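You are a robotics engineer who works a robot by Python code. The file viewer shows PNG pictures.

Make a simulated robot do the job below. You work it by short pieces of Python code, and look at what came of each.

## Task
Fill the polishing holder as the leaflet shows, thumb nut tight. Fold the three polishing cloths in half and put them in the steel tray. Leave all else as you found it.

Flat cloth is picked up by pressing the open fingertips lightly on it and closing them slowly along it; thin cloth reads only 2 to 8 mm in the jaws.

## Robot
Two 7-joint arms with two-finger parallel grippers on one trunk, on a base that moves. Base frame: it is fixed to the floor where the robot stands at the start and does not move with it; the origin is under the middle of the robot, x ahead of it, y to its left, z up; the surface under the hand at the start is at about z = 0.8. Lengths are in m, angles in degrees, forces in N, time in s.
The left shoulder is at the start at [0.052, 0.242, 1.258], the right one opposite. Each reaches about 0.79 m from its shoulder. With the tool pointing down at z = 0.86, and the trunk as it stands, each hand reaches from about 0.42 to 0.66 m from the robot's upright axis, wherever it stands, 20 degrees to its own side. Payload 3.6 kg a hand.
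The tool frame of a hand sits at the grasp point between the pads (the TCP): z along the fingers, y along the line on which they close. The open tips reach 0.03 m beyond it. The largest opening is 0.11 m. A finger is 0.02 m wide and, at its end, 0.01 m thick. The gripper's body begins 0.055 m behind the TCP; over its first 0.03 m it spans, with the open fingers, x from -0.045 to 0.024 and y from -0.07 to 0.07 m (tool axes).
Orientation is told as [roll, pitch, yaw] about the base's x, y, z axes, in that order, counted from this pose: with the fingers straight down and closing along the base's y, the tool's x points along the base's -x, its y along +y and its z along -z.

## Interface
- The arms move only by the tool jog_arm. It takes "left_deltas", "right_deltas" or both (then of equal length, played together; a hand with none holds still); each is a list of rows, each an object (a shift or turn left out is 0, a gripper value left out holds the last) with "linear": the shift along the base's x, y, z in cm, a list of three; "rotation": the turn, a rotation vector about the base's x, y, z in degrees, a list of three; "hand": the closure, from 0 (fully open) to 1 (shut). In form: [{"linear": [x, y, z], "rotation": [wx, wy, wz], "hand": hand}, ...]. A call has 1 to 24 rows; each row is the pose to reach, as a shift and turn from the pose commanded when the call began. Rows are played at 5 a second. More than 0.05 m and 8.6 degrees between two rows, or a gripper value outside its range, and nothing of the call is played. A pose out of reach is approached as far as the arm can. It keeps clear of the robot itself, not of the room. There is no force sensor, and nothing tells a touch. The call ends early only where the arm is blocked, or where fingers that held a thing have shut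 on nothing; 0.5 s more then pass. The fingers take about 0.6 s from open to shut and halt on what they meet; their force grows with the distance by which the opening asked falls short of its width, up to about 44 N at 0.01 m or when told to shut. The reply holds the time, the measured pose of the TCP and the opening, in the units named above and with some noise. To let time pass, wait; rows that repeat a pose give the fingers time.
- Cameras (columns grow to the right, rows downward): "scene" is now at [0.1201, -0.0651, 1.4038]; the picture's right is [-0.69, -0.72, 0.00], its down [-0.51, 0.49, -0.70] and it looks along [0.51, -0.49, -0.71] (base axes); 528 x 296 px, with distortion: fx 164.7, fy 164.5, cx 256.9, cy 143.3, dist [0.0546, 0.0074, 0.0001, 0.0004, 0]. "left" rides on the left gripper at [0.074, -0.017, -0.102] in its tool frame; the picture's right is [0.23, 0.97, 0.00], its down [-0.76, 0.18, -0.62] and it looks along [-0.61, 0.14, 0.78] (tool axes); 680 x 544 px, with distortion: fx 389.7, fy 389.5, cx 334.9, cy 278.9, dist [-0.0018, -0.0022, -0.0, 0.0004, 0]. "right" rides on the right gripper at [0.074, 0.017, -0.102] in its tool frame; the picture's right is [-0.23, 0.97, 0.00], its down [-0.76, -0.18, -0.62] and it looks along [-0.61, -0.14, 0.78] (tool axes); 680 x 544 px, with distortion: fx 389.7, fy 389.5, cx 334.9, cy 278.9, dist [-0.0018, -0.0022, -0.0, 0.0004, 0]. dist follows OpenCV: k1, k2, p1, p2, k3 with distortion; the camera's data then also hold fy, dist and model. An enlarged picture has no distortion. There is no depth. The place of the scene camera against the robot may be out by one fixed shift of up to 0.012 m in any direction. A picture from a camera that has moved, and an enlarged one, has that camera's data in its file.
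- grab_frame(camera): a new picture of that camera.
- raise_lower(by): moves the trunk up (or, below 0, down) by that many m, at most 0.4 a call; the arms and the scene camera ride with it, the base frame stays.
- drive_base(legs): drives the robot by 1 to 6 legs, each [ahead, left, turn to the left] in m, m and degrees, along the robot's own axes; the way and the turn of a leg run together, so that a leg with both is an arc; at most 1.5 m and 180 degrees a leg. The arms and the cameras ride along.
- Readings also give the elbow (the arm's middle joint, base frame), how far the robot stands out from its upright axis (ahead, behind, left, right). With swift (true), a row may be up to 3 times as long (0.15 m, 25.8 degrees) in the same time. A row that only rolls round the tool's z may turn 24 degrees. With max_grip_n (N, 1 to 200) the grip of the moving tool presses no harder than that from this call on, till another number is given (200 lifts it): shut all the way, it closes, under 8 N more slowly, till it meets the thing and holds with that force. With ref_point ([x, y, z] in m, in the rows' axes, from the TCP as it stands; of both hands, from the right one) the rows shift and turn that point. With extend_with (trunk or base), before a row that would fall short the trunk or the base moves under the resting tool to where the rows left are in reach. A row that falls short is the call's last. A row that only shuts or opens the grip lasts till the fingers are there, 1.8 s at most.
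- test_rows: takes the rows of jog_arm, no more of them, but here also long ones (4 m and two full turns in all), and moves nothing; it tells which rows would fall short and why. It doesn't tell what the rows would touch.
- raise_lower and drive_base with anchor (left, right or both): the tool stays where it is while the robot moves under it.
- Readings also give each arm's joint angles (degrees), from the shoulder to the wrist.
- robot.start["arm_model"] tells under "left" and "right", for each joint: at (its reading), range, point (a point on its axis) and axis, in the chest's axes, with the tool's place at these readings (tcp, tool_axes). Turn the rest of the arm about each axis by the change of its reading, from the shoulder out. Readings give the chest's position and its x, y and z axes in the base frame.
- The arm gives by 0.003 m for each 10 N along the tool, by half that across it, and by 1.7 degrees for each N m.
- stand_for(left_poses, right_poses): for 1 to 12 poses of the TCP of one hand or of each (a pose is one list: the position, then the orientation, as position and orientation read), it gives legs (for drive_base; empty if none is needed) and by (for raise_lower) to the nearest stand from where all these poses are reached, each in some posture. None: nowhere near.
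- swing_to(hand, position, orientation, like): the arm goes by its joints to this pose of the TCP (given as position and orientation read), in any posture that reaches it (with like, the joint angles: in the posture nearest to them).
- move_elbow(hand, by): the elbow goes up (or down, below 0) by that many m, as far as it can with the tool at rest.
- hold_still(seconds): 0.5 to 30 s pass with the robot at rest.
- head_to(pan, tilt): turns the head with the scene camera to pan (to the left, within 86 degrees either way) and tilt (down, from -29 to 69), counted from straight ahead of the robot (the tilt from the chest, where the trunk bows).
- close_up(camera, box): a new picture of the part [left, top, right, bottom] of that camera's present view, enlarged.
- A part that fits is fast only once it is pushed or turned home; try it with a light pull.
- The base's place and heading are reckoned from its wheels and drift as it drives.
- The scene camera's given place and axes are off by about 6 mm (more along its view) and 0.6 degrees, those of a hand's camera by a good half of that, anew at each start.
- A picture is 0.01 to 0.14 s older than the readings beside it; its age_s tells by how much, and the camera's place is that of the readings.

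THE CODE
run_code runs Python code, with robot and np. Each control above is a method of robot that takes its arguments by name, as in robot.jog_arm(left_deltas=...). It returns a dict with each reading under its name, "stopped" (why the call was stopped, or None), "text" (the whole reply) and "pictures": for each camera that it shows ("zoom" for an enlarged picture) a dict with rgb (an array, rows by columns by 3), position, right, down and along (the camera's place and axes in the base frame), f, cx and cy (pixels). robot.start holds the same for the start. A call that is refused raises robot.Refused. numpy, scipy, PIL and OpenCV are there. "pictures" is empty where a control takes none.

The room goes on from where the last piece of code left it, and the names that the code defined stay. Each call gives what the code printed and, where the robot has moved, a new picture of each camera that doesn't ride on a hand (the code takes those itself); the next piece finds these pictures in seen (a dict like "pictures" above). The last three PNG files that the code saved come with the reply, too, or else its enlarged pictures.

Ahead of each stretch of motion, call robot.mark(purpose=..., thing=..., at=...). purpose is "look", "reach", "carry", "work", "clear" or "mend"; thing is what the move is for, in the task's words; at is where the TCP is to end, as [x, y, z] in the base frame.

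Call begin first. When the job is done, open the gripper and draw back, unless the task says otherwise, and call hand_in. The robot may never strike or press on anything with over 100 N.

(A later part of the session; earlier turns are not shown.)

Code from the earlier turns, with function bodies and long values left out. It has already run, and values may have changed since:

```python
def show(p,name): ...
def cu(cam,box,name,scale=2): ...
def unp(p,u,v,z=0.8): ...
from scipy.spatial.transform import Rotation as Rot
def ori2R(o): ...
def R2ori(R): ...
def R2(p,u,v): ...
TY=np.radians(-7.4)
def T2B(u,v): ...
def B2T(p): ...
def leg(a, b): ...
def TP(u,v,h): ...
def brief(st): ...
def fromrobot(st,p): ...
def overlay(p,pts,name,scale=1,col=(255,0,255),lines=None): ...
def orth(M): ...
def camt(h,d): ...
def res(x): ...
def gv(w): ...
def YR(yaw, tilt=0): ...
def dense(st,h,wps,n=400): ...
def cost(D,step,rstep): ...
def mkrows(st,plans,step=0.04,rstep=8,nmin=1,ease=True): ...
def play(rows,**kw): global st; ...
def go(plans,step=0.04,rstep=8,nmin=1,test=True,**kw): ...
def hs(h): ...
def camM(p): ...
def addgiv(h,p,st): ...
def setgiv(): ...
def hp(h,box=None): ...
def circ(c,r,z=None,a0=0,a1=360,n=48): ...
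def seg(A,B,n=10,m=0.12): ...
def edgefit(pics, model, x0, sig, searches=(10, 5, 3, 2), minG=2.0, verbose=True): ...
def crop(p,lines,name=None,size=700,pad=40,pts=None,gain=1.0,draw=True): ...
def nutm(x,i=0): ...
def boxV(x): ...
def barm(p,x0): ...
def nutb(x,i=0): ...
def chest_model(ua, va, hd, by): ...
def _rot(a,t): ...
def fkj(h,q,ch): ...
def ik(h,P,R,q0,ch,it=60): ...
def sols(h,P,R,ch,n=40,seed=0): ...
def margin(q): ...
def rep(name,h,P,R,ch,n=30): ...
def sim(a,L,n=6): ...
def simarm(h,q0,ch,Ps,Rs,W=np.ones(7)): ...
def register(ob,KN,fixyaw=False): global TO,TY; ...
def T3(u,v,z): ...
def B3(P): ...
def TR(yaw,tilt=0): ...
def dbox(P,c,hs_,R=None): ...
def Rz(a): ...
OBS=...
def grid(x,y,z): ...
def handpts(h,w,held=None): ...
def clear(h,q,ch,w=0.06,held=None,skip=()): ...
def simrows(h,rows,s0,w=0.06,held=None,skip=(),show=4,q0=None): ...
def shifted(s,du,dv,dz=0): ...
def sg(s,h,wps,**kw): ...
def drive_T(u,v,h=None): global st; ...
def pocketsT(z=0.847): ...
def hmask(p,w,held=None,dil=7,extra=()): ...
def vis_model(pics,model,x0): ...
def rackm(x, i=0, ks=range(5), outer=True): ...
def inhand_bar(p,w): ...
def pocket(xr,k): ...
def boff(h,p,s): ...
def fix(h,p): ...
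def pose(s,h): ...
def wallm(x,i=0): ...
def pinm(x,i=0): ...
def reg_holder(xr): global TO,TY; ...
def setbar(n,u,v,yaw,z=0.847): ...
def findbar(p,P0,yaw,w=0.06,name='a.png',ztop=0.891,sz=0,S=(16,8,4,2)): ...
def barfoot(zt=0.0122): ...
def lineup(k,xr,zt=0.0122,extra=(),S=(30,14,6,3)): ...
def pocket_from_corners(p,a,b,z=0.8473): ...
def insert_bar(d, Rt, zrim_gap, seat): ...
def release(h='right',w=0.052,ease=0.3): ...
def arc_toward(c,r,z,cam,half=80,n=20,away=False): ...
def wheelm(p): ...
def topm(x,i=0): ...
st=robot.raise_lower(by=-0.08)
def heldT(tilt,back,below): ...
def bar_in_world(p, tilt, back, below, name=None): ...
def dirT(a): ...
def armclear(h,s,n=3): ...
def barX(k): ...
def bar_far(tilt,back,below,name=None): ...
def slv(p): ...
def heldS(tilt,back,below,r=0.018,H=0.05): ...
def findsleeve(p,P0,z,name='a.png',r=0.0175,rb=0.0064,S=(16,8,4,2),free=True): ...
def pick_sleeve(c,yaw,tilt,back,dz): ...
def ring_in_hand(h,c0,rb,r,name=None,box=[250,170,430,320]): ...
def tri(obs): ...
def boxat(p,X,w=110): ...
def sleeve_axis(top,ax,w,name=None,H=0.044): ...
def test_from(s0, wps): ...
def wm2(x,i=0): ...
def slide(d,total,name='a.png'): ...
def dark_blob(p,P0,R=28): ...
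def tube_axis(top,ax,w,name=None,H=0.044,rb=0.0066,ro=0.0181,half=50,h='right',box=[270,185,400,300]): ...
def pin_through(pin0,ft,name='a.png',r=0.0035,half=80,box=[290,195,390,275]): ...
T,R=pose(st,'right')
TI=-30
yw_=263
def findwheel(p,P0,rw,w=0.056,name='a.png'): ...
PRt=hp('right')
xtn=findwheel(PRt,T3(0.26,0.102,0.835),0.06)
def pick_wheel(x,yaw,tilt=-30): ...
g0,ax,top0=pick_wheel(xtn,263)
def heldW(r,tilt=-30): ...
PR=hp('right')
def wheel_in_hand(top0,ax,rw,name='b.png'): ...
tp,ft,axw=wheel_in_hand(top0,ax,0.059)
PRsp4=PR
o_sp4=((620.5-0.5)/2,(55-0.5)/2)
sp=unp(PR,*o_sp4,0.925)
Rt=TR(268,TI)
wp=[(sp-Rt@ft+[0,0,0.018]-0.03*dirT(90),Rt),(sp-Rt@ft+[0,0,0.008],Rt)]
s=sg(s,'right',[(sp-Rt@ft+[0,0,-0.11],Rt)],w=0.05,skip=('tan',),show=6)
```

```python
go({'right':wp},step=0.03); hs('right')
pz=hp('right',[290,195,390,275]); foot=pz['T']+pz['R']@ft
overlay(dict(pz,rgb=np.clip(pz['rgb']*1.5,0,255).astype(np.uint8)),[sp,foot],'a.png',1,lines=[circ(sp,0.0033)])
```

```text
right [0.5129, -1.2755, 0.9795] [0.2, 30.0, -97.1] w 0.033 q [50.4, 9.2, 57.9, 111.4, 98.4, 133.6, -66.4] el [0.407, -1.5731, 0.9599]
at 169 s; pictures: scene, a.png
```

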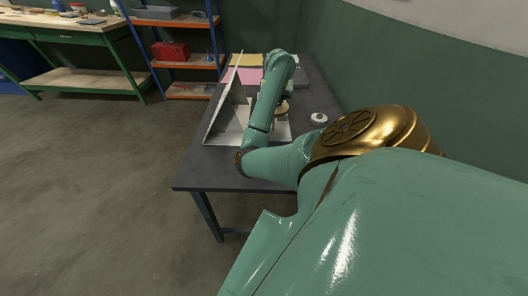

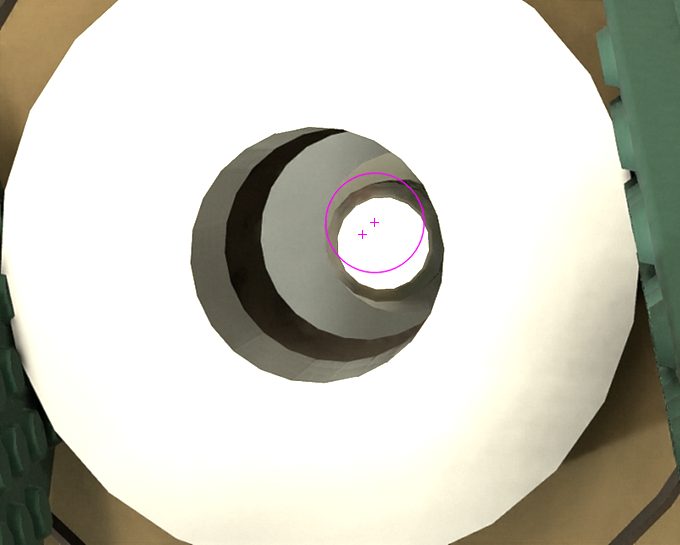

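```python
sp=tri([(PRsp4,o_sp4),(pz,(383,243))]); print(B3(sp)); 
sp=unp(pz,383,243,sp[2]); d=sp-foot; print(d)
def thread_wheel(d,seatz,Rt):
    T0,R0_=pose(st,'right'); tg=T0+[d[0],d[1],0]
    dz=min(0.036,T0[2]-seatz-0.004)
    go({'right':[(tg+[0,0,-0.004],Rt),(tg+[0,0,-dz],Rt)]},step=0.008)
    T1,R1=pose(st,'right'); e=T1-tg+[0,0,dz]; print('error',e,Rot.from_matrix(R1@Rt.T).as_rotvec(degrees=True))
    pz=hp('right'); show(pz,'b.png')
    if e[2]>0.0015: print('caught'); return False
    rest=T1[2]-seatz+0.0015; n=int(np.ceil(rest/0.016))+2; w=np.ones(n); w[0]=0.6; w[-2]=0.5; w[-1]=0.2
    play({'right_deltas':[{'linear':[0,0,-rest*100*f]} for f in np.cumsum(w)/w.sum()]})
    T2,R2_=pose(st,'right'); print('went',T2-T1,'asked',rest,'z',T2[2],Rot.from_matrix(R2_@Rt.T).as_rotvec(degrees=True)); hs('right'); show(hp('right'),'a.png'); return True
robot.mark(purpose='work',thing='tan wheel',at=[sp[0],sp[1]-0.009,0.863])
ok=thread_wheel(d,0.8625,Rt)
```

```text
tri res [array([ 0.3, -0.1]), array([-2.4,  0.5])]
[[0.3699 0.2898 0.9279]]
[ 0.0007 -0.001  -0.0048]
error [ 0.0003  0.0007 -0.0004] [ 0.2892  0.2526 -0.0563]
went [ 0.0001 -0.001  -0.0803] asked 0.0819950952099992 z 0.8627308837998534 [ 0.2777  0.0512 -0.0016]
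right [0.514, -1.2771, 0.8628] [-0.1, 30.3, -97.2] w 0.033 q [39.5, 2.0, 64.8, 105.1, 122.7, 106.4, -45.5] el [0.4231, -1.6279, 0.9169]
at 172 s; pictures: scene, b.png, a.png
```

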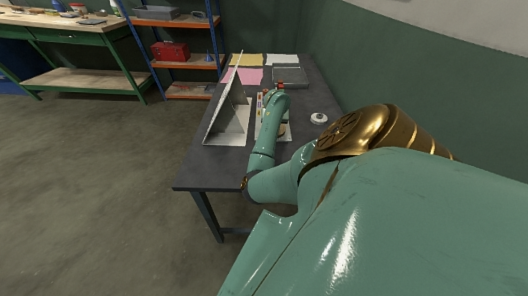

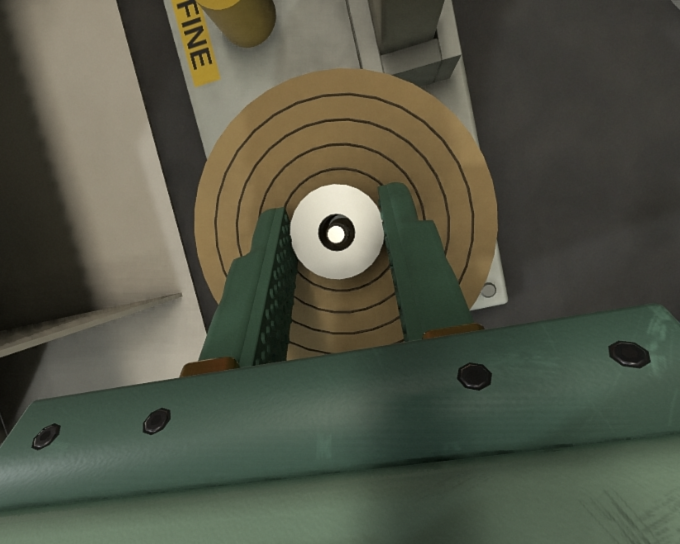

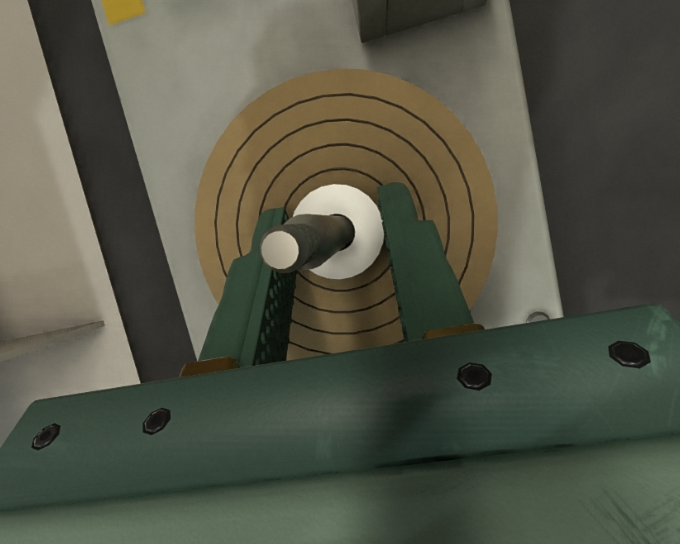

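```python
OBS['tan']=((0.369,0.29,0.824),(0.058,0.058,0.009),None); OBS['bw']=((0.597,0.152,0.812),(0.048,0.048,0.01),None); OBS['ww']=((0.611,0.39,0.812),(0.04,0.04,0.01),None)
robot.mark(purpose='clear',thing='tan wheel',at=list(T3(0.37,0.23,0.90)))
release(w=0.054,ease=0.15)
T,R=pose(st,'right')
wp=[(T+[0,0,0.02]-0.02*dirT(88),TR(268,TI),gv(0.056)),(T3(0.39,0.215,0.91),TR(265,TI)),(T3(0.52,0.165,0.92),TR(250,TI)),(T3(0.593,0.146,0.893),TR(242,TI))]
s=sg(st,'right',wp,w=0.056); armclear('right',s)
robot.mark(purpose='reach',thing='blue wheel',at=list(T3(0.593,0.144,0.8515)))
go({'right':wp}); hs('right'); print(B3(st['right_elbow']))
PRbw=hp('right'); xbw=findwheel(PRbw,T3(0.597,0.153,0.8355),0.049)
```

```text
n 9 end q [ 29.   4.  93. 132. 118. 130. -64.] el [ 0.377 -0.095  0.886] margins [ 95.  19.  54.   9.  43.  27. 103.]
   [(('fing', 'tan'), (0.01, 0)), (('body', 'spindle'), (0.02, 0)), (('fing', 'spindle'), (0.02, 1)), (('fing', 'table'), (0.04, 0))]
   arm [(('upper', 'table'), 0.06), (('fore', 'table'), 0.069), (('cam', 'wall'), 0.128)]
right [0.7232, -1.431, 0.8933] [0.0, 30.0, -123.0] w 0.057 q [28.5, 4.3, 93.1, 131.7, 117.5, 130.0, -64.4] el [0.487, -1.6518, 0.8858]
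[[ 0.3775 -0.0946  0.8858]]
fit [ 0.7261 -1.4257  0.8348  0.0064  0.0168  0.049   0.0125] n 90 med 0.01 in 1.0
[[0.5951 0.1522 0.8348]]
at 175 s; pictures: scene, a.png
```

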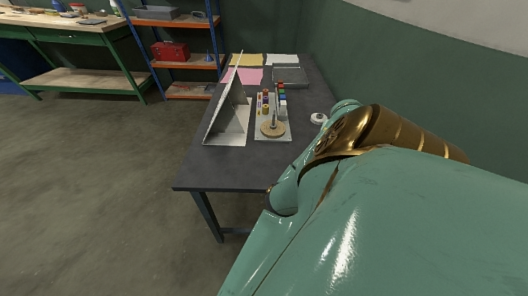

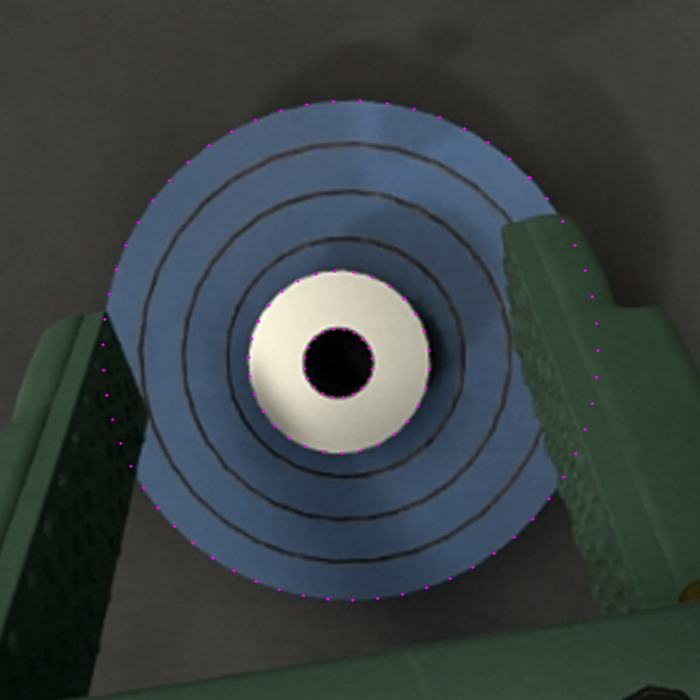

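```python
g0,ax,top0=pick_wheel(xbw,242)
Rt=TR(268,TI); ft0=top0-0.032*ax
robot.mark(purpose='carry',thing='blue wheel',at=[sp[0],sp[1]-0.009,0.895])
wp=[(g0+[0,0,0.045],TR(243,TI)),(T3(0.53,0.19,0.97),TR(254,TI)),(T3(0.43,0.255,0.993),TR(265,TI)),(sp-Rt@ft0+[0,0,0.007],Rt)]
s=sg(st,'right',wp,held=heldW(0.05),w=0.034,skip=('bw',)); armclear('right',s)
go({'right':wp}); hs('right')
tp,ft,axw=wheel_in_hand(top0,ax,0.049); print(Rt@axw)
def tip_through(sp,ft,name='a.png'):
    pz=hp('right',[290,195,390,275]); foot=pz['T']+pz['R']@ft
    x=edgefit([pz],lambda x,i=0:[circ(x[:3],0.003,n=30)],sp,[.002,.002,0],searches=(18,10,4,2))
    overlay(dict(pz,rgb=np.clip(pz['rgb']*1.2,0,255).astype(np.uint8)),[x,foot],name,1,lines=[circ(x,0.003),circ(foot,0.0064)])
    print('tip-foot',x-foot); return x,x-foot
sp2,d=tip_through(sp,ft)
```

```text
down [-0.0011 -0.0001 -0.0006]
right [0.7208, -1.4328, 0.8515] [-0.1, 30.3, -123.5] w 0.033 q [30.0, -1.0, 96.5, 128.2, 127.8, 114.6, -55.8] el [0.4648, -1.672, 0.885]
 n 10 end q [ 37.  20.  48. 112. 103. 150. -61.] el [ 0.37  -0.009  0.933] margins [92. 23. 51. 10. 39.  1. 77.]
   [(('held', 'table'), (0.012, 0)), (('held', 'spindle'), (0.019, 8)), (('fing', 'table'), (0.032, 0)), (('fing', 'spindle'), (0.032, 9))]
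   arm [(('upper', 'table'), 0.074), (('fore', 'table'), 0.083), (('wrist', 'leaflet'), 0.104)]
right [0.5123, -1.2767, 0.9822] [-0.2, 29.9, -97.1] w 0.033 q [54.3, 7.1, 60.6, 111.7, 97.1, 130.1, -68.3] el [0.388, -1.573, 0.974]
fit [-0.0001 -0.0007 -0.0012 -0.4611 -0.3788  0.0493] n 91 med 0.23 in 0.98
[0.0078 0.0096 0.9999]
fit [ 0.5145 -1.2682  0.9279] n 31 med 0.27 in 1.0
tip-foot [ 0.0014  0.     -0.005 ]
at 180 s; pictures: scene, b.png, a.png
```

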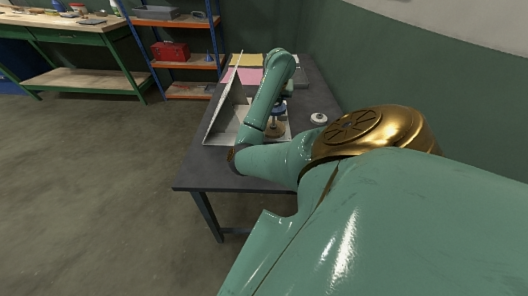

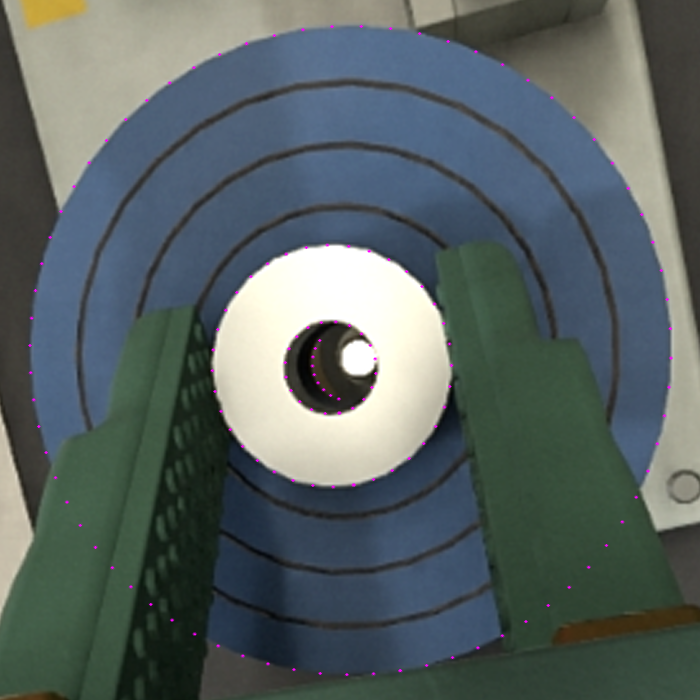

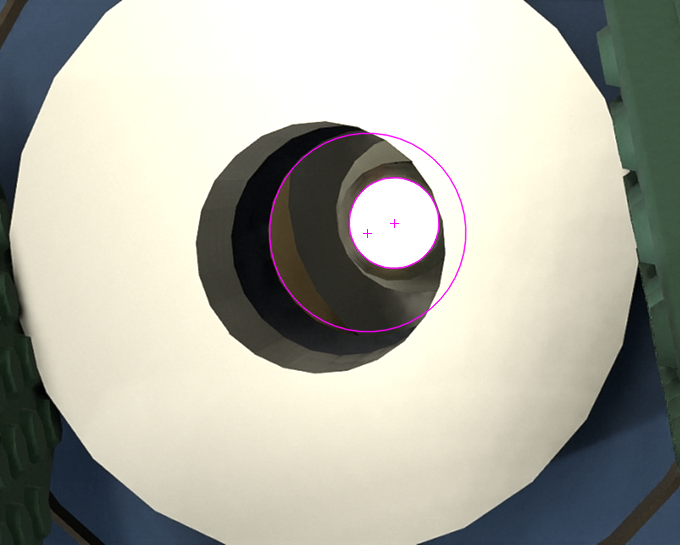

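```python
robot.mark(purpose='work',thing='blue wheel',at=[sp[0],sp[1]-0.009,0.895])
ok=thread_wheel(d,0.8945,Rt)
OBS['bw']=((0.369,0.29,0.856),(0.048,0.048,0.009),None)
T,R=pose(st,'right')
wp=[(T+[0,0,0.025]-0.02*dirT(88),TR(268,TI),gv(0.056)),(T3(0.42,0.24,0.955),TR(264,TI)),(T3(0.54,0.32,0.94),TR(256,TI)),(T3(0.608,0.382,0.893),TR(252,TI))]
s=sg(st,'right',wp,w=0.056); armclear('right',s)
s=sg(s,'right',[(T3(0.608,0.382,0.851),TR(252,TI))],w=0.056); armclear('right',s)
```

```text
error [0.0005 0.0005 0.0001] [-0.2696  0.2152  0.1761]
went [-0.0005 -0.0009 -0.049 ] asked 0.053288328299155585 z 0.897299915863732 [0.4626 0.0564 0.1808]
right [0.514, -1.2771, 0.8972] [-0.1, 30.5, -97.1] w 0.033 q [44.4, 2.5, 65.2, 107.9, 116.2, 111.9, -52.3] el [0.4069, -1.6141, 0.9329]
 n 10 end q [ 45.  36.  86.  73. 125.  95. -48.] el [0.421 0.058 0.991] margins [111.  25.  61.  22.  39.  32. 100.]
   [(('fing', 'bw'), (0.013, 0)), (('fing', 'spindle'), (0.013, 1)), (('fing', 'ww'), (0.043, 9)), (('body', 'spindle'), (0.045, 0))]
   arm [(('cam', 'wall'), 0.117), (('wrist', 'wall'), 0.128), (('upper', 'table'), 0.132)]
 n 2 end q [ 43.  35.  90.  69. 129.  87. -44.] el [0.421 0.051 0.982] margins [109.  58.  57.  67.  35.  71. 125.]
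   [(('fing', 'ww'), (0.001, 1)), (('fing', 'table'), (0.02, 1)), (('body', 'ww'), (0.06, 1)), (('body', 'table'), (0.073, 1))]
   arm [(('wrist', 'ww'), 0.094), (('wrist', 'table'), 0.11), (('cam', 'wall'), 0.117)]
at 183 s; pictures: scene, b.png, a.png
```

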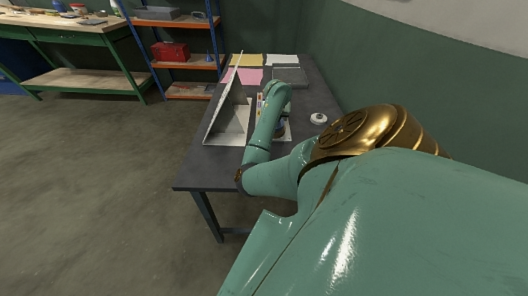

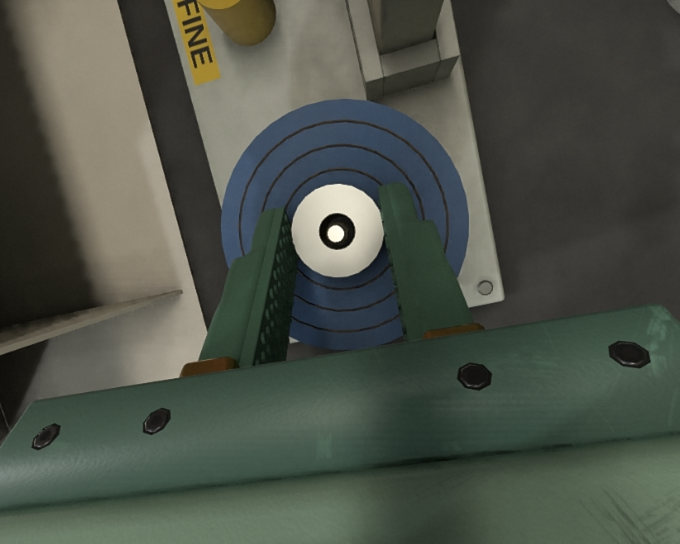

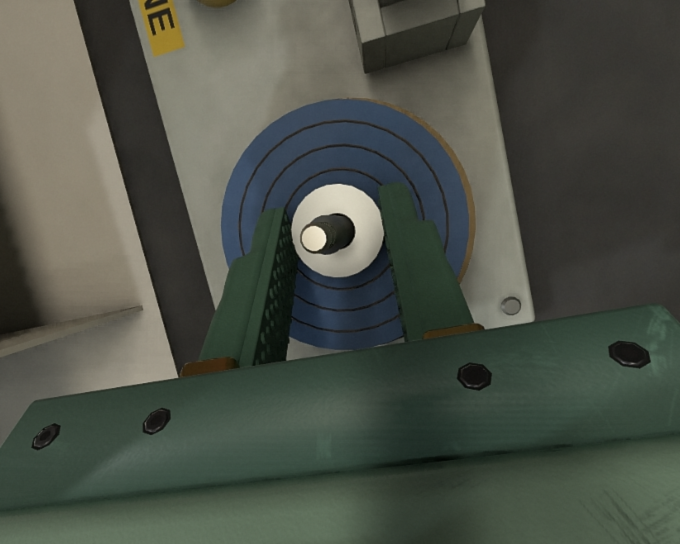

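```python
robot.mark(purpose='clear',thing='blue wheel',at=list(T3(0.38,0.25,0.95)))
release(w=0.054,ease=0.4)
T,R=pose(st,'right')
wp=[(T+[0,0,0.03]-0.018*dirT(88),TR(268,TI),gv(0.056)),(T3(0.385,0.25,0.96),TR(266,TI)),(T3(0.53,0.31,0.945),TR(256,TI)),(T3(0.608,0.382,0.893),TR(252,TI))]
s=sg(st,'right',wp,w=0.056); armclear('right',s)
robot.mark(purpose='reach',thing='white wheel',at=list(T3(0.608,0.382,0.8515)))
go({'right':wp}); hs('right'); print(B3(st['right_elbow']))
PRww=hp('right'); xww=findwheel(PRww,T3(0.611,0.39,0.835),0.039)
zs=cu('scene',[245,85,305,150],'b.png',2)
```

```text
n 10 end q [ 45.  36.  86.  74. 125.  96. -48.] el [0.42  0.059 0.99 ] margins [111.  25.  61.  26.  39.  34. 104.]
   [(('fing', 'bw'), (0.014, 0)), (('fing', 'spindle'), (0.014, 2)), (('fing', 'ww'), (0.044, 9)), (('body', 'spindle'), (0.045, 0))]
   arm [(('cam', 'wall'), 0.116), (('wrist', 'wall'), 0.127), (('upper', 'table'), 0.131)]
right [0.759, -1.1983, 0.8934] [0.0, 30.2, -113.5] w 0.054 q [45.2, 36.1, 86.4, 74.0, 124.8, 95.4, -47.9] el [0.541, -1.5019, 0.99]
[[0.4177 0.0596 0.99  ]]
fit [ 0.7635 -1.1889  0.8345  0.0064  0.0168  0.0396  0.0136] n 100 med 0.01 in 1.0
[[0.6109 0.3915 0.8345]]
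at 186 s; pictures: scene, a.png, b.png
```

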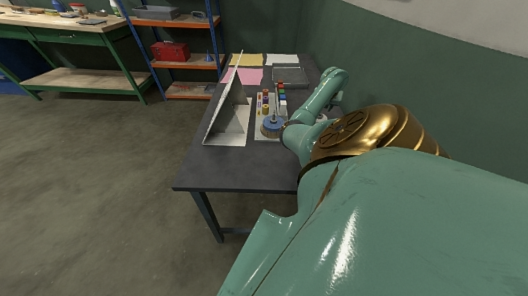

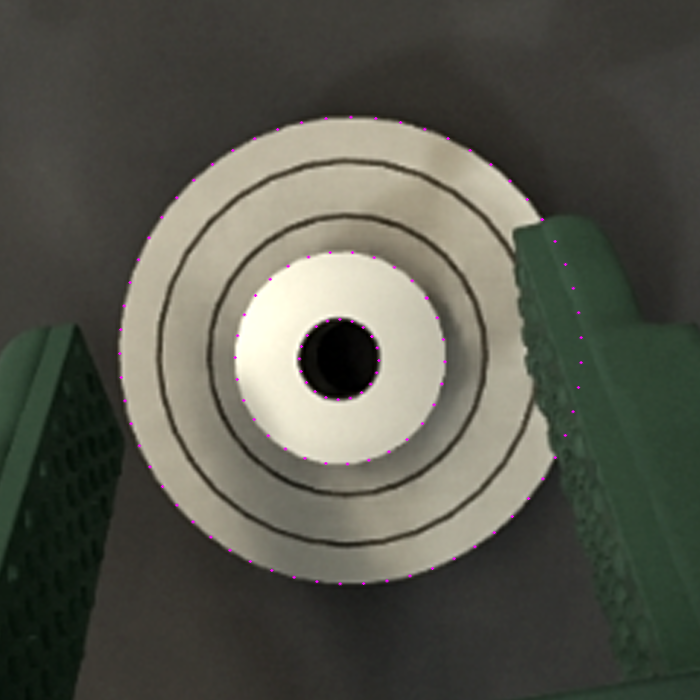

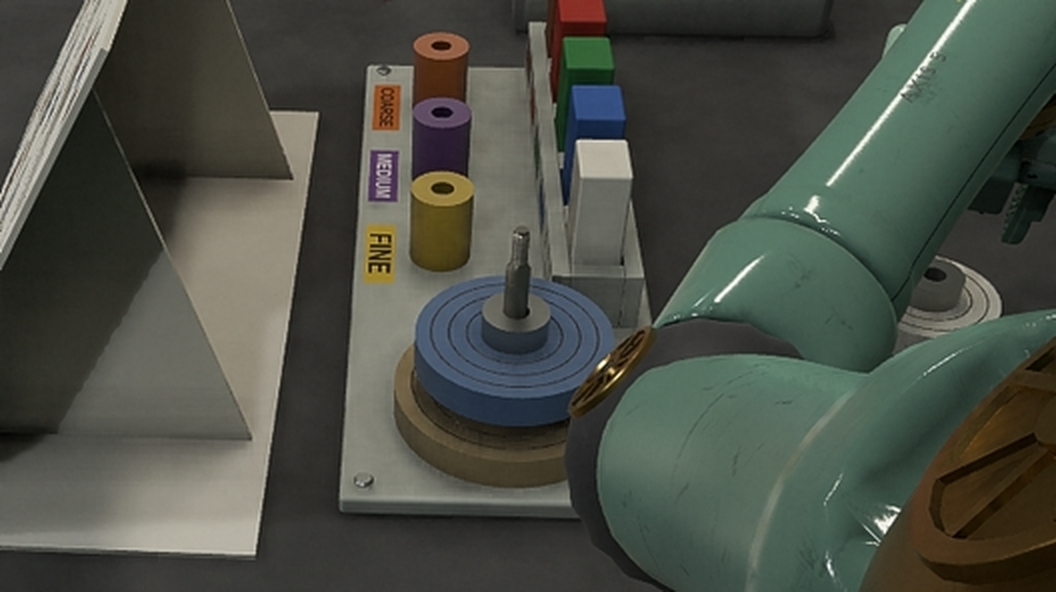

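```python
g0,ax,top0=pick_wheel(xww,252)
ft0=top0-0.033*ax; sp=sp2
robot.mark(purpose='carry',thing='white wheel',at=[sp[0],sp[1]-0.009,0.93])
wp=[(g0+[0,0,0.045],TR(252,TI)),(T3(0.54,0.33,0.97),TR(258,TI)),(T3(0.44,0.29,0.995),TR(265,TI)),(sp-Rt@ft0+[0,0,0.007],Rt)]
s=sg(st,'right',wp,held=heldW(0.04),w=0.034,skip=('ww',)); armclear('right',s)
go({'right':wp}); hs('right')
tp,ft,axw=wheel_in_hand(top0,ax,0.0396); print(Rt@axw)
sp2,d=tip_through(sp,ft)
```

```text
down [ 0.0008  0.0001 -0.0004]
right [0.7596, -1.1964, 0.8513] [0.2, 30.2, -112.9] w 0.0329 q [43.6, 35.0, 90.2, 69.1, 128.9, 86.6, -45.0] el [0.5419, -1.509, 0.9821]
 n 10 end q [ 49.  11.  57. 112.  98. 137. -67.] el [ 0.299 -0.02   0.957] margins [110.  34.  58.  32.  36.  24.  96.]
   [(('held', 'table'), (0.012, 0)), (('held', 'spindle'), (0.018, 8)), (('fing', 'table'), (0.032, 0)), (('fing', 'spindle'), (0.032, 9))]
   arm [(('upper', 'table'), 0.098), (('fore', 'leaflet'), 0.103), (('wrist', 'leaflet'), 0.105)]
right [0.5133, -1.2765, 0.9838] [0.0, 30.1, -97.4] w 0.0329 q [48.4, 10.7, 56.2, 111.8, 98.2, 136.9, -66.4] el [0.418, -1.571, 0.9561]
fit [ 0.0002 -0.0002 -0.001  -0.64   -0.371   0.0395] n 95 med 0.23 in 0.98
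[0.0153 0.0068 0.9999]
fit [ 0.5144 -1.2682  0.9279] n 31 med 0.27 in 1.0
tip-foot [ 0.0004  0.0006 -0.0069]
at 191 s; pictures: scene, b.png, a.png
```

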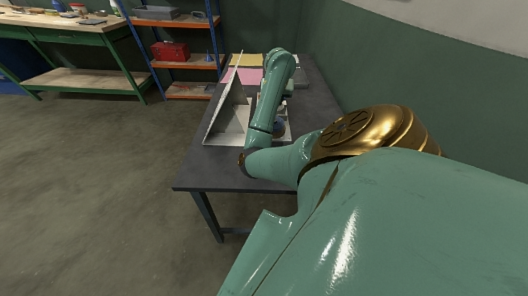

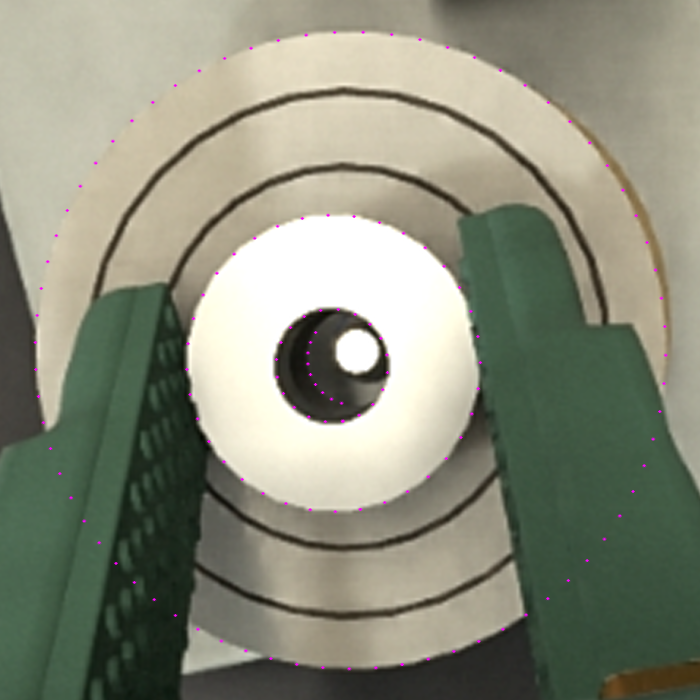

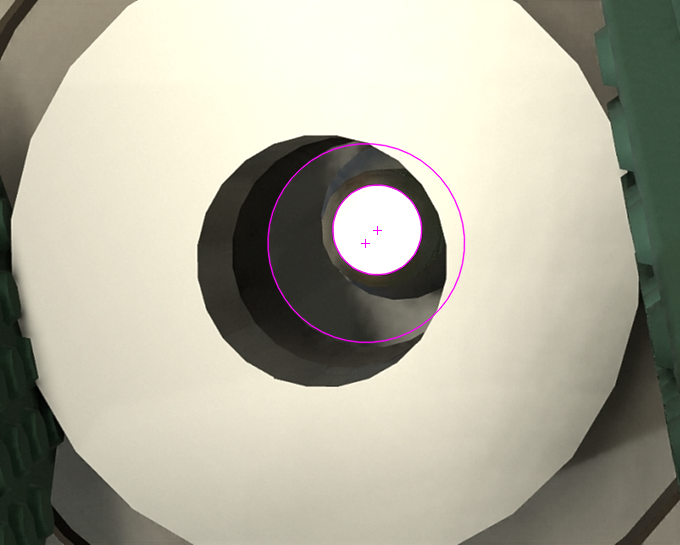

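```python
robot.mark(purpose='work',thing='white wheel',at=[sp[0],sp[1]-0.009,0.93])
ok=thread_wheel(d,0.931,Rt)
pz=hp('right',[280,185,390,275]); show(pz,'b.png')
xt_=edgefit([pz],lambda x,i=0:[circ(x[:3],0.003,n=30)],sp2,[.002,.002,.005],searches=(18,10,4,2))
xh_=edgefit([pz],lambda x,i=0:[circ(x[:3],0.0064,n=30),circ(x[:3],0.0168,None,40,130,12),circ(x[:3],0.0168,None,220,310,12)],pz['T']+pz['R']@tp,[.002,.002,.005],searches=(10,4,2))
print(B3(xt_),B3(xh_))
```

```text
error [0.0002 0.0002 0.    ] [-0.0747 -0.0052 -0.1948]
went [ 0.0001  0.0003 -0.0178] asked 0.018077925467788247 z 0.9297857891125029 [-0.0852  0.0128 -0.211 ]
right [0.514, -1.2757, 0.9299] [0.0, 30.0, -97.4] w 0.0329 q [41.8, 7.8, 58.6, 109.6, 111.3, 124.9, -54.5] el [0.431, -1.5971, 0.9302]
fit [ 0.5143 -1.2682  0.9262] n 31 med 0.22 in 1.0
fit [ 0.5153 -1.2677  0.9123] n 34 med 0.47 in 0.68
[[0.37   0.2899 0.9262]] [[0.3709 0.2905 0.9123]]
at 194 s; pictures: scene, a.png, b.png
```

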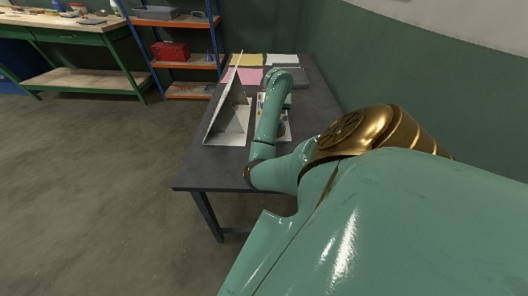

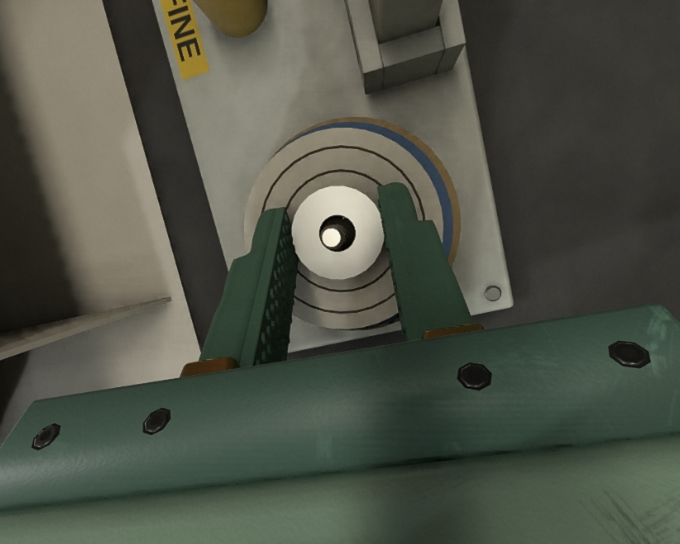

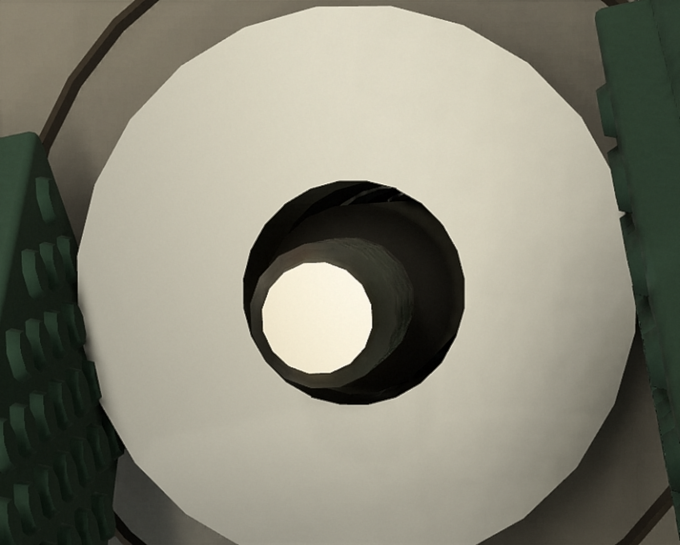

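```python
OBS['ww']=((0.369,0.29,0.889),(0.04,0.04,0.009),None); OBS['hub']=((0.369,0.29,0.9),(0.017,0.017,0.013),None)
robot.mark(purpose='clear',thing='white wheel',at=list(fromrobot(st,[0.38,-0.24,1.0])))
release(w=0.054,ease=0.0)
T,R=pose(st,'right'); hd=st['robot x, y, heading'][2]; hs('left')
def moved(s,u,v,h):
    # the state s with the robot standing at (u,v,h) of the table frame
    x,y,h0=s['robot x, y, heading']; h1=h+np.degrees(TY); M=Rz(h1-h0); o=np.array([x,y,0]); o1=np.r_[T2B(u,v),0]; s=dict(s)
    for k in ('chest position','left_position','right_position'): s[k]=M@(np.array(s[k])-o)+o1
    s['chest axes']=np.array(s['chest axes'])@M.T
    for k in ('left','right'): s[k+'_orientation']=R2ori(M@ori2R(s[k+'_orientation']))
    s['robot x, y, heading']=[o1[0],o1[1],h1]; return s
plans={'right':[(T+[0,0,0.035]-0.018*dirT(88),TR(268,TI),gv(0.056)),(T3(0.36,0.20,0.99),TR(255,-24)),(T3(0.30,0.05,1.0),TR(215,-12)),(fromrobot(st,[0.39,-0.26,1.0]),YR(hd+15,0),gv(0.07))],
       'left':[(fromrobot(st,[0.38,0.20,0.97]),YR(hd-25)),(fromrobot(st,[0.37,0.08,1.0]),YR(hd+40))]}
rows=mkrows(st,plans); print(robot.test_rows(**rows)['text'])
s=simrows('right',rows,st); s=simrows('left',rows,s,w=0.032)
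a0=[*B2T(st['robot x, y, heading']),hd-np.degrees(TY)]
for a in sim(st['robot x, y, heading'],[leg(st['robot x, y, heading'],TP(0.37,-0.27,93))],5):
    s2=moved(s,*B2T(a),a[2]-np.degrees(TY))
    print(B2T(a).round(2),[(h,[(k,round(float(v),3)) for k,v in sorted(clear(h,s2[h+'_joint angles'],s2).items(),key=lambda a:a[1])[:2]]) for h in ('left','right')])
print(B3(s2['left_position']),B3(s2['right_position']))
s3=sg(s2,'left',[(T3(0.35,0.2,0.99),TR(170)),(T3(0.369,0.29,0.965),TR(200))],w=0.032); armclear('left',s3)
```

```text
left [0.0053, -2.0073, 0.8996] [0.3, -0.2, 76.4] w 0.0318 q [65.7, 63.8, -70.5, 127.9, 107.4, -109.5, 27.1] el [0.0071, -2.2978, 1.0971]
right hand would fall short: row 12, 13, 14, 15, 16 (row 12: joint 2, 3 at its end (1 is at the shoulder); short by 0.023 m and 7.0 degrees; another posture of the arm reaches the last pose; with extend_with the robot looks for a place from which the rows are in reach)
 n 16 end q [ 61. -45.  42. 128.  10. 181.   5.] el [ 0.169 -0.278  1.051] margins [108. -22.  89.   8.  55. -17.  98.]
   [(('fing', 'hub'), (0.011, 0)), (('fing', 'ww'), (0.015, 0)), (('fing', 'spindle'), (0.022, 0)), (('fing', 'bw'), (0.048, 0))]
 n 16 end q [ 104.   29.  -93.  123.  127. -106.  167.] el [-0.101 -0.59   1.203] margins [66. 52. 54. 14. 37. 47.  5.]
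   [(('fing', 'table'), (0.336, 15)), (('body', 'table'), (0.351, 15)), (('cam', 'table'), (0.39, 15)), (('wrist', 'table'), (0.404, 15))]
[ 0.37 -0.41] [('left', [(('fing', 'table'), 0.244), (('body', 'table'), 0.291)]), ('right', [(('body', 'leaflet'), 0.063), (('fing', 'leaflet'), 0.105)])]
[ 0.36 -0.37] [('left', [(('fing', 'table'), 0.187), (('body', 'table'), 0.256)]), ('right', [(('body', 'leaflet'), 0.101), (('wrist', 'leaflet'), 0.108)])]
[ 0.36 -0.34] [('left', [(('body', 'leaflet'), 0.165), (('fing', 'table'), 0.17)]), ('right', [(('fing', 'ww'), 0.122), (('fing', 'bw'), 0.139)])]
[ 0.36 -0.3 ] [('left', [(('body', 'leaflet'), 0.067), (('fing', 'leaflet'), 0.104)]), ('right', [(('upper', 'wall'), 0.139), (('fing', 'ww'), 0.157)])]
[ 0.37 -0.27] [('left', [(('body', 'leaflet'), 0.06), (('wrist', 'leaflet'), 0.073)]), ('right', [(('body', 'wall'), 0.087), (('upper', 'wall'), 0.106)])]
[[0.2703 0.0951 1.0005]] [[0.609  0.1331 1.0005]]
 n 10 end q [ 102.   -2. -101.   57.  129.  -99.  196.] el [0.15  0.104 1.189] margins [ 65.  21.  46.  23.  35.  59. -24.]
   [(('fing', 'spindle'), (0.017, 9)), (('fing', 'hub'), (0.025, 9)), (('fing', 'ww'), (0.04, 9)), (('body', 'leaflet'), (0.059, 0))]
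   arm [(('fore', 'leaflet'), 0.066), (('upper', 'leaflet'), 0.1), (('wrist', 'leaflet'), 0.106)]
at 195 s; pictures: scene
```

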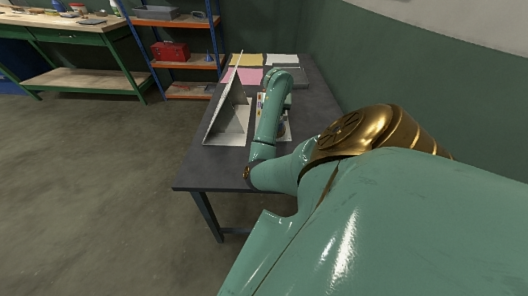

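```python
plans={'right':[(T+[0,0,0.035]-0.018*dirT(88),TR(268,TI),gv(0.056)),(T3(0.35,0.19,0.975),TR(275,-32)),(T3(0.27,0.08,0.96),TR(295,-36)),(fromrobot(st,[0.46,-0.29,0.94]),YR(hd+165,-40),gv(0.06))],
       'left':[(fromrobot(st,[0.38,0.20,0.92]),YR(hd-35)),(fromrobot(st,[0.37,0.07,0.94]),YR(hd+10))]}
rows=mkrows(st,plans); print(robot.test_rows(**rows)['text'],B3(plans['right'][-1][0]))
s=simrows('right',rows,st,show=6); armclear('right',s); s=simrows('left',rows,s,w=0.032)
s=shifted(s,0,0,0.08)
for a in sim(st['robot x, y, heading'],[leg(st['robot x, y, heading'],TP(0.34,-0.26,88))],5):
    s2=moved(s,*B2T(a),a[2]-np.degrees(TY))
    print(B2T(a).round(2),[(h,[(k,round(float(v),3)) for k,v in sorted(clear(h,s2[h+'_joint angles'],s2).items(),key=lambda a:a[1])[:2]]) for h in ('left','right')])
print(B3(s2['left_position']),B3(s2['right_position']))
s3=sg(s2,'left',[(T3(0.34,0.2,1.0),TR(130)),(T3(0.369,0.29,0.965),TR(160))],w=0.032); armclear('left',s3)
s4=s3
for k in range(3):
    s4=simrows('left',{'left_deltas':[{'rotation':[0,0,-22*i]} for i in range(1,6)]},s4,w=0.032,show=0); armclear('left',s4)
```

```text
right hand would fall short: row 6, 7, 8, 9, 10 (row 6: joint 4 at its end (1 is at the shoulder); short by 0.018 m and 3.0 degrees; another posture of the arm reaches the last pose; with extend_with the robot looks for a place from which the rows are in reach) [[0.1272 0.0364 0.94  ]]
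 n 12 end q [ 23. -29.  21. 135. 118. 116. -64.] el [ 0.289 -0.272  0.917] margins [89. -6. 89. -5. 46. 17. 86.]
   [(('fing', 'hub'), (0.011, 0)), (('fing', 'ww'), (0.014, 0)), (('fing', 'spindle'), (0.022, 0)), (('fing', 'bw'), (0.047, 0)), (('body', 'spindle'), (0.072, 0)), (('body', 'leaflet'), (0.074, 3))]
   arm [(('cam', 'leaflet'), 0.126), (('wrist', 'leaflet'), 0.152), (('fore', 'leaflet'), 0.185)]
 n 12 end q [  89.   27.  -89.  122.  117. -111.  140.] el [-0.097 -0.581  1.129] margins [81. 50. 58. 16. 47. 49. 32.]
   [(('body', 'table'), (0.298, 11)), (('fing', 'table'), (0.301, 11)), (('wrist', 'table'), (0.356, 11)), (('cam', 'table'), (0.371, 11))]
[ 0.37 -0.41] [('left', [(('fing', 'table'), 0.251), (('body', 'table'), 0.298)]), ('right', [(('fing', 'leaflet'), 0.051), (('body', 'leaflet'), 0.077)])]
[ 0.35 -0.38] [('left', [(('fing', 'table'), 0.202), (('body', 'leaflet'), 0.243)]), ('right', [(('fing', 'leaflet'), 0.067), (('body', 'leaflet'), 0.071)])]
[ 0.34 -0.34] [('left', [(('body', 'leaflet'), 0.141), (('fing', 'leaflet'), 0.174)]), ('right', [(('fing', 'spindle'), 0.105), (('fing', 'hub'), 0.106)])]
[ 0.33 -0.3 ] [('left', [(('body', 'leaflet'), 0.073), (('wrist', 'leaflet'), 0.104)]), ('right', [(('fing', 'ww'), 0.131), (('fing', 'hub'), 0.145)])]
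[ 0.34 -0.26] [('left', [(('body', 'leaflet'), 0.037), (('fing', 'leaflet'), 0.071)]), ('right', [(('body', 'wall'), 0.062), (('fing', 'wall'), 0.075)])]
[[0.2824 0.1121 1.0205]] [[0.6455 0.1897 1.0205]]
 n 9 end q [  87.    2.  -90.   60.  111. -101.  162.] el [0.132 0.128 1.192] margins [81. 25. 57. 24. 47. 53. 10.]
   [(('fing', 'spindle'), (0.017, 8)), (('fing', 'hub'), (0.025, 8)), (('body', 'leaflet'), (0.026, 2)), (('fing', 'ww'), (0.04, 8))]
   arm [(('fore', 'leaflet'), 0.065), (('upper', 'leaflet'), 0.1), (('wrist', 'leaflet'), 0.106)]
 n 5 end q [  81.    1.  -80.   60.  105. -109.   55.] el [0.134 0.121 1.168] margins [84. 24. 58. 58. 54. 55. 20.]
   []
   arm [(('fore', 'leaflet'), 0.051), (('upper', 'leaflet'), 0.083), (('cam', 'leaflet'), 0.095)]
 n 5 end q [  77.    0.  -72.   60.  100. -115.  -54.] el [0.139 0.115 1.15 ] margins [ 89.  23.  68.  58.  60.  49. 118.]
   []
   arm [(('fore', 'leaflet'), 0.039), (('upper', 'leaflet'), 0.071), (('cam', 'leaflet'), 0.08)]
 n 5 end q [  74.   -1.  -66.   60.   97. -119. -163.] el [0.144 0.109 1.138] margins [93. 22. 76. 58. 64. 45.  9.]
   []
   arm [(('fore', 'leaflet'), 0.032), (('upper', 'leaflet'), 0.064), (('wrist', 'leaflet'), 0.106)]
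at 195 s; pictures: scene
```

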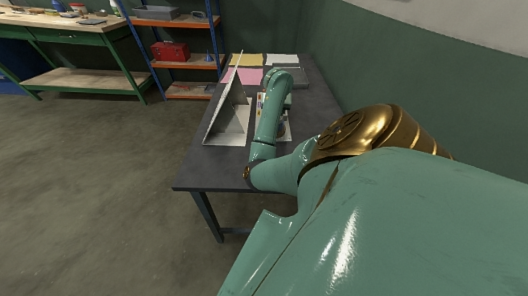

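```python
s0=shifted(st,0,0,0.08)
plans={'right':[(T3(0.48,0.245,1.0),TR(265,-32)),(T3(0.60,0.23,0.95),TR(265,-36))],
       'left':[(fromrobot(st,[0.38,0.19,0.99]),YR(hd-35)),(fromrobot(st,[0.355,0.07,1.0]),YR(hd+10))]}
rows=mkrows(s0,plans); print(robot.test_rows(**rows)['text'])
s=simrows('right',rows,s0,show=3); s=simrows('left',rows,s,w=0.032)
Pr=s['right_position']; Rr=ori2R(s['right_orientation']); q=s['right_joint angles']
for a in sim(st['robot x, y, heading'],[leg(st['robot x, y, heading'],TP(0.365,-0.27,90))],10):
    s2=moved(s,*B2T(a),a[2]-np.degrees(TY)); q,pts=simarm('right',q,s2,[Pr],[Rr])[0]; s2['right_joint angles']=q
    print(B2T(a).round(2),q.round(0),B3(pts[3]).round(2),[(h,[(k,round(float(v),3)) for k,v in sorted(clear(h,s2[h+'_joint angles'],s2).items(),key=lambda a:a[1])[:1]]) for h in ('left','right')])
print(B3(s2['left_position']))
s3=sg(s2,'left',[(T3(0.365,0.19,1.0),TR(130)),(T3(0.369,0.29,0.965),TR(160))],w=0.032); armclear('left',s3)
s4=s3
for k in range(3):
    s4=simrows('left',{'left_deltas':[{'rotation':[0,0,-22*i]} for i in range(1,6)]},s4,w=0.032,show=0); armclear('left',s4)
```

```text
every row is in reach
 n 11 end q [ 27.  12.  96. 114. 142. 115. -73.] el [ 0.408 -0.064  0.973] margins [93. 31. 51. 23. 22. 34. 99.]
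   [(('fing', 'spindle'), (0.056, 1)), (('fing', 'hub'), (0.066, 2)), (('fing', 'ww'), (0.078, 3))]
 n 11 end q [  85.   28.  -90.  124.  113. -111.  142.] el [-0.094 -0.583  1.191] margins [85. 51. 57. 16. 51. 50. 30.]
   [(('fing', 'table'), (0.334, 10)), (('body', 'table'), (0.345, 10)), (('wrist', 'table'), (0.403, 10)), (('cam', 'table'), (0.416, 10))]
[ 0.38 -0.42] [ 30.   8.  89. 117. 141. 115. -73.] [[ 0.41 -0.06  0.97]] [('left', [(('fing', 'table'), 0.282)]), ('right', [(('body', 'wall'), 0.101)])]
[ 0.37 -0.41] [ 32.   2.  83. 120. 139. 115. -73.] [[ 0.41 -0.06  0.97]] [('left', [(('fing', 'table'), 0.245)]), ('right', [(('body', 'wall'), 0.101)])]
[ 0.36 -0.39] [ 34.  -3.  76. 122. 137. 114. -74.] [[ 0.41 -0.06  0.98]] [('left', [(('fing', 'table'), 0.213)]), ('right', [(('body', 'wall'), 0.101)])]
[ 0.36 -0.38] [ 35.  -9.  71. 123. 135. 113. -74.] [[ 0.4  -0.07  0.98]] [('left', [(('fing', 'table'), 0.19)]), ('right', [(('body', 'wall'), 0.101)])]
[ 0.36 -0.36] [ 36. -15.  65. 124. 133. 110. -74.] [[ 0.4  -0.07  0.99]] [('left', [(('fing', 'table'), 0.175)]), ('right', [(('body', 'wall'), 0.101)])]
[ 0.35 -0.34] [ 37. -21.  59. 124. 131. 107. -74.] [[ 0.4  -0.07  1.  ]] [('left', [(('body', 'leaflet'), 0.155)]), ('right', [(('body', 'wall'), 0.101)])]
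[ 0.35 -0.32] [ 37. -28.  54. 124. 130. 104. -73.] [[ 0.39 -0.07  1.01]] [('left', [(('body', 'leaflet'), 0.119)]), ('right', [(('body', 'wall'), 0.101)])]
[ 0.36 -0.3 ] [ 36. -35.  49. 123. 128. 100. -73.] [[ 0.39 -0.08  1.03]] [('left', [(('body', 'leaflet'), 0.1)]), ('right', [(('body', 'wall'), 0.101)])]
[ 0.36 -0.29] [ 35. -41.  45. 122. 127.  95. -72.] [[ 0.39 -0.08  1.04]] [('left', [(('body', 'leaflet'), 0.087)]), ('right', [(('body', 'wall'), 0.101)])]
[ 0.36 -0.27] [ 33. -48.  40. 120. 126.  90. -72.] [[ 0.39 -0.08  1.06]] [('left', [(('body', 'leaflet'), 0.067)]), ('right', [(('body', 'wall'), 0.101)])]
[[0.2945 0.0843 1.0004]]
 n 9 end q [  86.    1.  -88.   58.  110. -102.  158.] el [0.146 0.109 1.189] margins [82. 24. 57. 23. 50. 53. 14.]
   [(('fing', 'spindle'), (0.017, 8)), (('fing', 'hub'), (0.025, 8)), (('fing', 'ww'), (0.04, 8)), (('body', 'leaflet'), (0.057, 1))]
   arm [(('fore', 'leaflet'), 0.066), (('upper', 'leaflet'), 0.099), (('wrist', 'leaflet'), 0.106)]
 n 5 end q [  81.    1.  -78.   58.  104. -109.   50.] el [0.148 0.103 1.167] margins [85. 24. 60. 56. 55. 55. 24.]
   []
   arm [(('fore', 'leaflet'), 0.053), (('upper', 'leaflet'), 0.085), (('cam', 'leaflet'), 0.095)]
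 n 5 end q [  77.   -0.  -71.   58.  100. -114.  -59.] el [0.153 0.098 1.152] margins [ 90.  23.  69.  56.  61.  50. 113.]
   []
   arm [(('fore', 'leaflet'), 0.044), (('upper', 'leaflet'), 0.076), (('cam', 'leaflet'), 0.08)]
 n 5 end q [  75.   -1.  -66.   58.   96. -118. -168.] el [0.157 0.093 1.142] margins [93. 22. 76. 56. 65. 46.  4.]
   []
   arm [(('fore', 'leaflet'), 0.039), (('upper', 'leaflet'), 0.071), (('wrist', 'leaflet'), 0.106)]
at 195 s; pictures: scene
```

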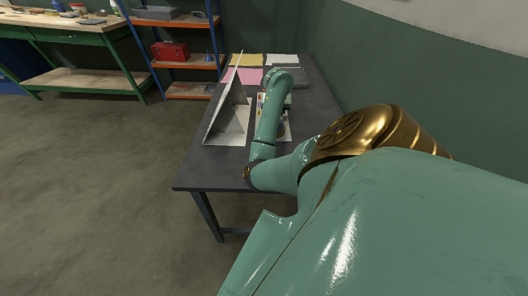

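```python
robot.mark(purpose='clear',thing='white wheel',at=list(T3(0.60,0.23,0.95)))
st=robot.raise_lower(by=0.08); hs('right'); hs('left')
PRtop=hp('right')
plans={'right':[(T3(0.48,0.245,1.0),TR(265,-32)),(T3(0.60,0.23,0.95),TR(265,-36))],
       'left':[(fromrobot(st,[0.38,0.19,0.99]),YR(hd-35)),(fromrobot(st,[0.355,0.07,1.0]),YR(hd+10))]}
rows=mkrows(st,plans); s=simrows('right',rows,st,show=3); s=simrows('left',rows,s,w=0.032)
go(plans,max_grip_n=200); hs('right'); hs('left')
robot.mark(purpose='carry',thing='thumb nut',at=list(T3(0.369,0.29,0.96)))
st=robot.drive_base(legs=[leg(st['robot x, y, heading'],TP(0.365,-0.275,90))],anchor='right'); brief(st); print(B2T(st['robot x, y, heading']),B3(st['left_position']),B3(st['right_position']),B3(st['right_elbow']),B3(st['left_elbow']))
show(PRtop,'b.png')
```

```text
right [0.5136, -1.2762, 1.0088] [0.1, 29.9, -97.3] w 0.0539 q [44.3, 5.1, 60.4, 105.8, 109.5, 117.6, -52.8] el [0.4201, -1.6071, 1.0302]
left [0.0051, -2.0074, 0.9787] [0.2, -0.2, 76.4] w 0.0318 q [67.2, 61.7, -75.3, 122.7, 107.5, -107.0, 23.8] el [0.0171, -2.2977, 1.185]
 n 11 end q [ 28.  11.  94. 114. 139. 112. -73.] el [ 0.405 -0.067  0.982] margins [94. 28. 53. 25. 25. 41. 99.]
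   [(('fing', 'spindle'), (0.056, 1)), (('fing', 'hub'), (0.066, 2)), (('fing', 'ww'), (0.078, 3))]
 n 11 end q [  85.   27.  -92.  119.  112. -107.  136.] el [-0.077 -0.591  1.205] margins [85. 50. 55. 21. 52. 54. 36.]
   [(('fing', 'table'), (0.334, 10)), (('body', 'table'), (0.344, 10)), (('wrist', 'table'), (0.403, 10)), (('cam', 'table'), (0.416, 10))]
right [0.7382, -1.3488, 0.9512] [-0.3, 36.1, -100.1] w 0.0539 q [27.9, 11.7, 94.5, 113.7, 139.4, 113.0, -73.4] el [0.5181, -1.6262, 0.9818]
left [0.1353, -1.8563, 1.0017] [0.2, 0.0, 156.1] w 0.0318 q [85.1, 27.3, -92.6, 119.2, 112.9, -107.1, 136.3] el [-0.0101, -2.105, 1.2069]
stopped None
clock 203.1
left_position [0.2074, -1.6465, 1.001]
left_orientation [0.2, 0.0, 129.0]
left_grip_width 0.0318
left_joint angles [85.0, 27.2, -92.6, 119.1, 112.8, -107.1, 136.3]
left_elbow [-0.0361, -1.8021, 1.2069]
right_position [0.7318, -1.3449, 0.9503]
right_orientation [-0.1, 36.1, -99.7]
right_grip_width 0.0539
right_joint angles [36.6, -12.8, 68.0, 120.1, 132.2, 106.9, -72.6]
right_elbow [0.5071, -1.631, 1.0]
robot x, y, heading [0.4426, -1.9192, 119.1]
stands out [0.42, 0.31, 0.42, 0.58]
chest position [0.4261, -1.8938, 1.2606]
[ 0.3575 -0.3649] [[ 0.0986 -0.1147  1.001 ]] [[0.5935 0.2332 0.9503]] [[ 0.3956 -0.0721  1.    ]] [[-0.1298 -0.2917  1.2069]]
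at 203 s; pictures: scene, b.png
```

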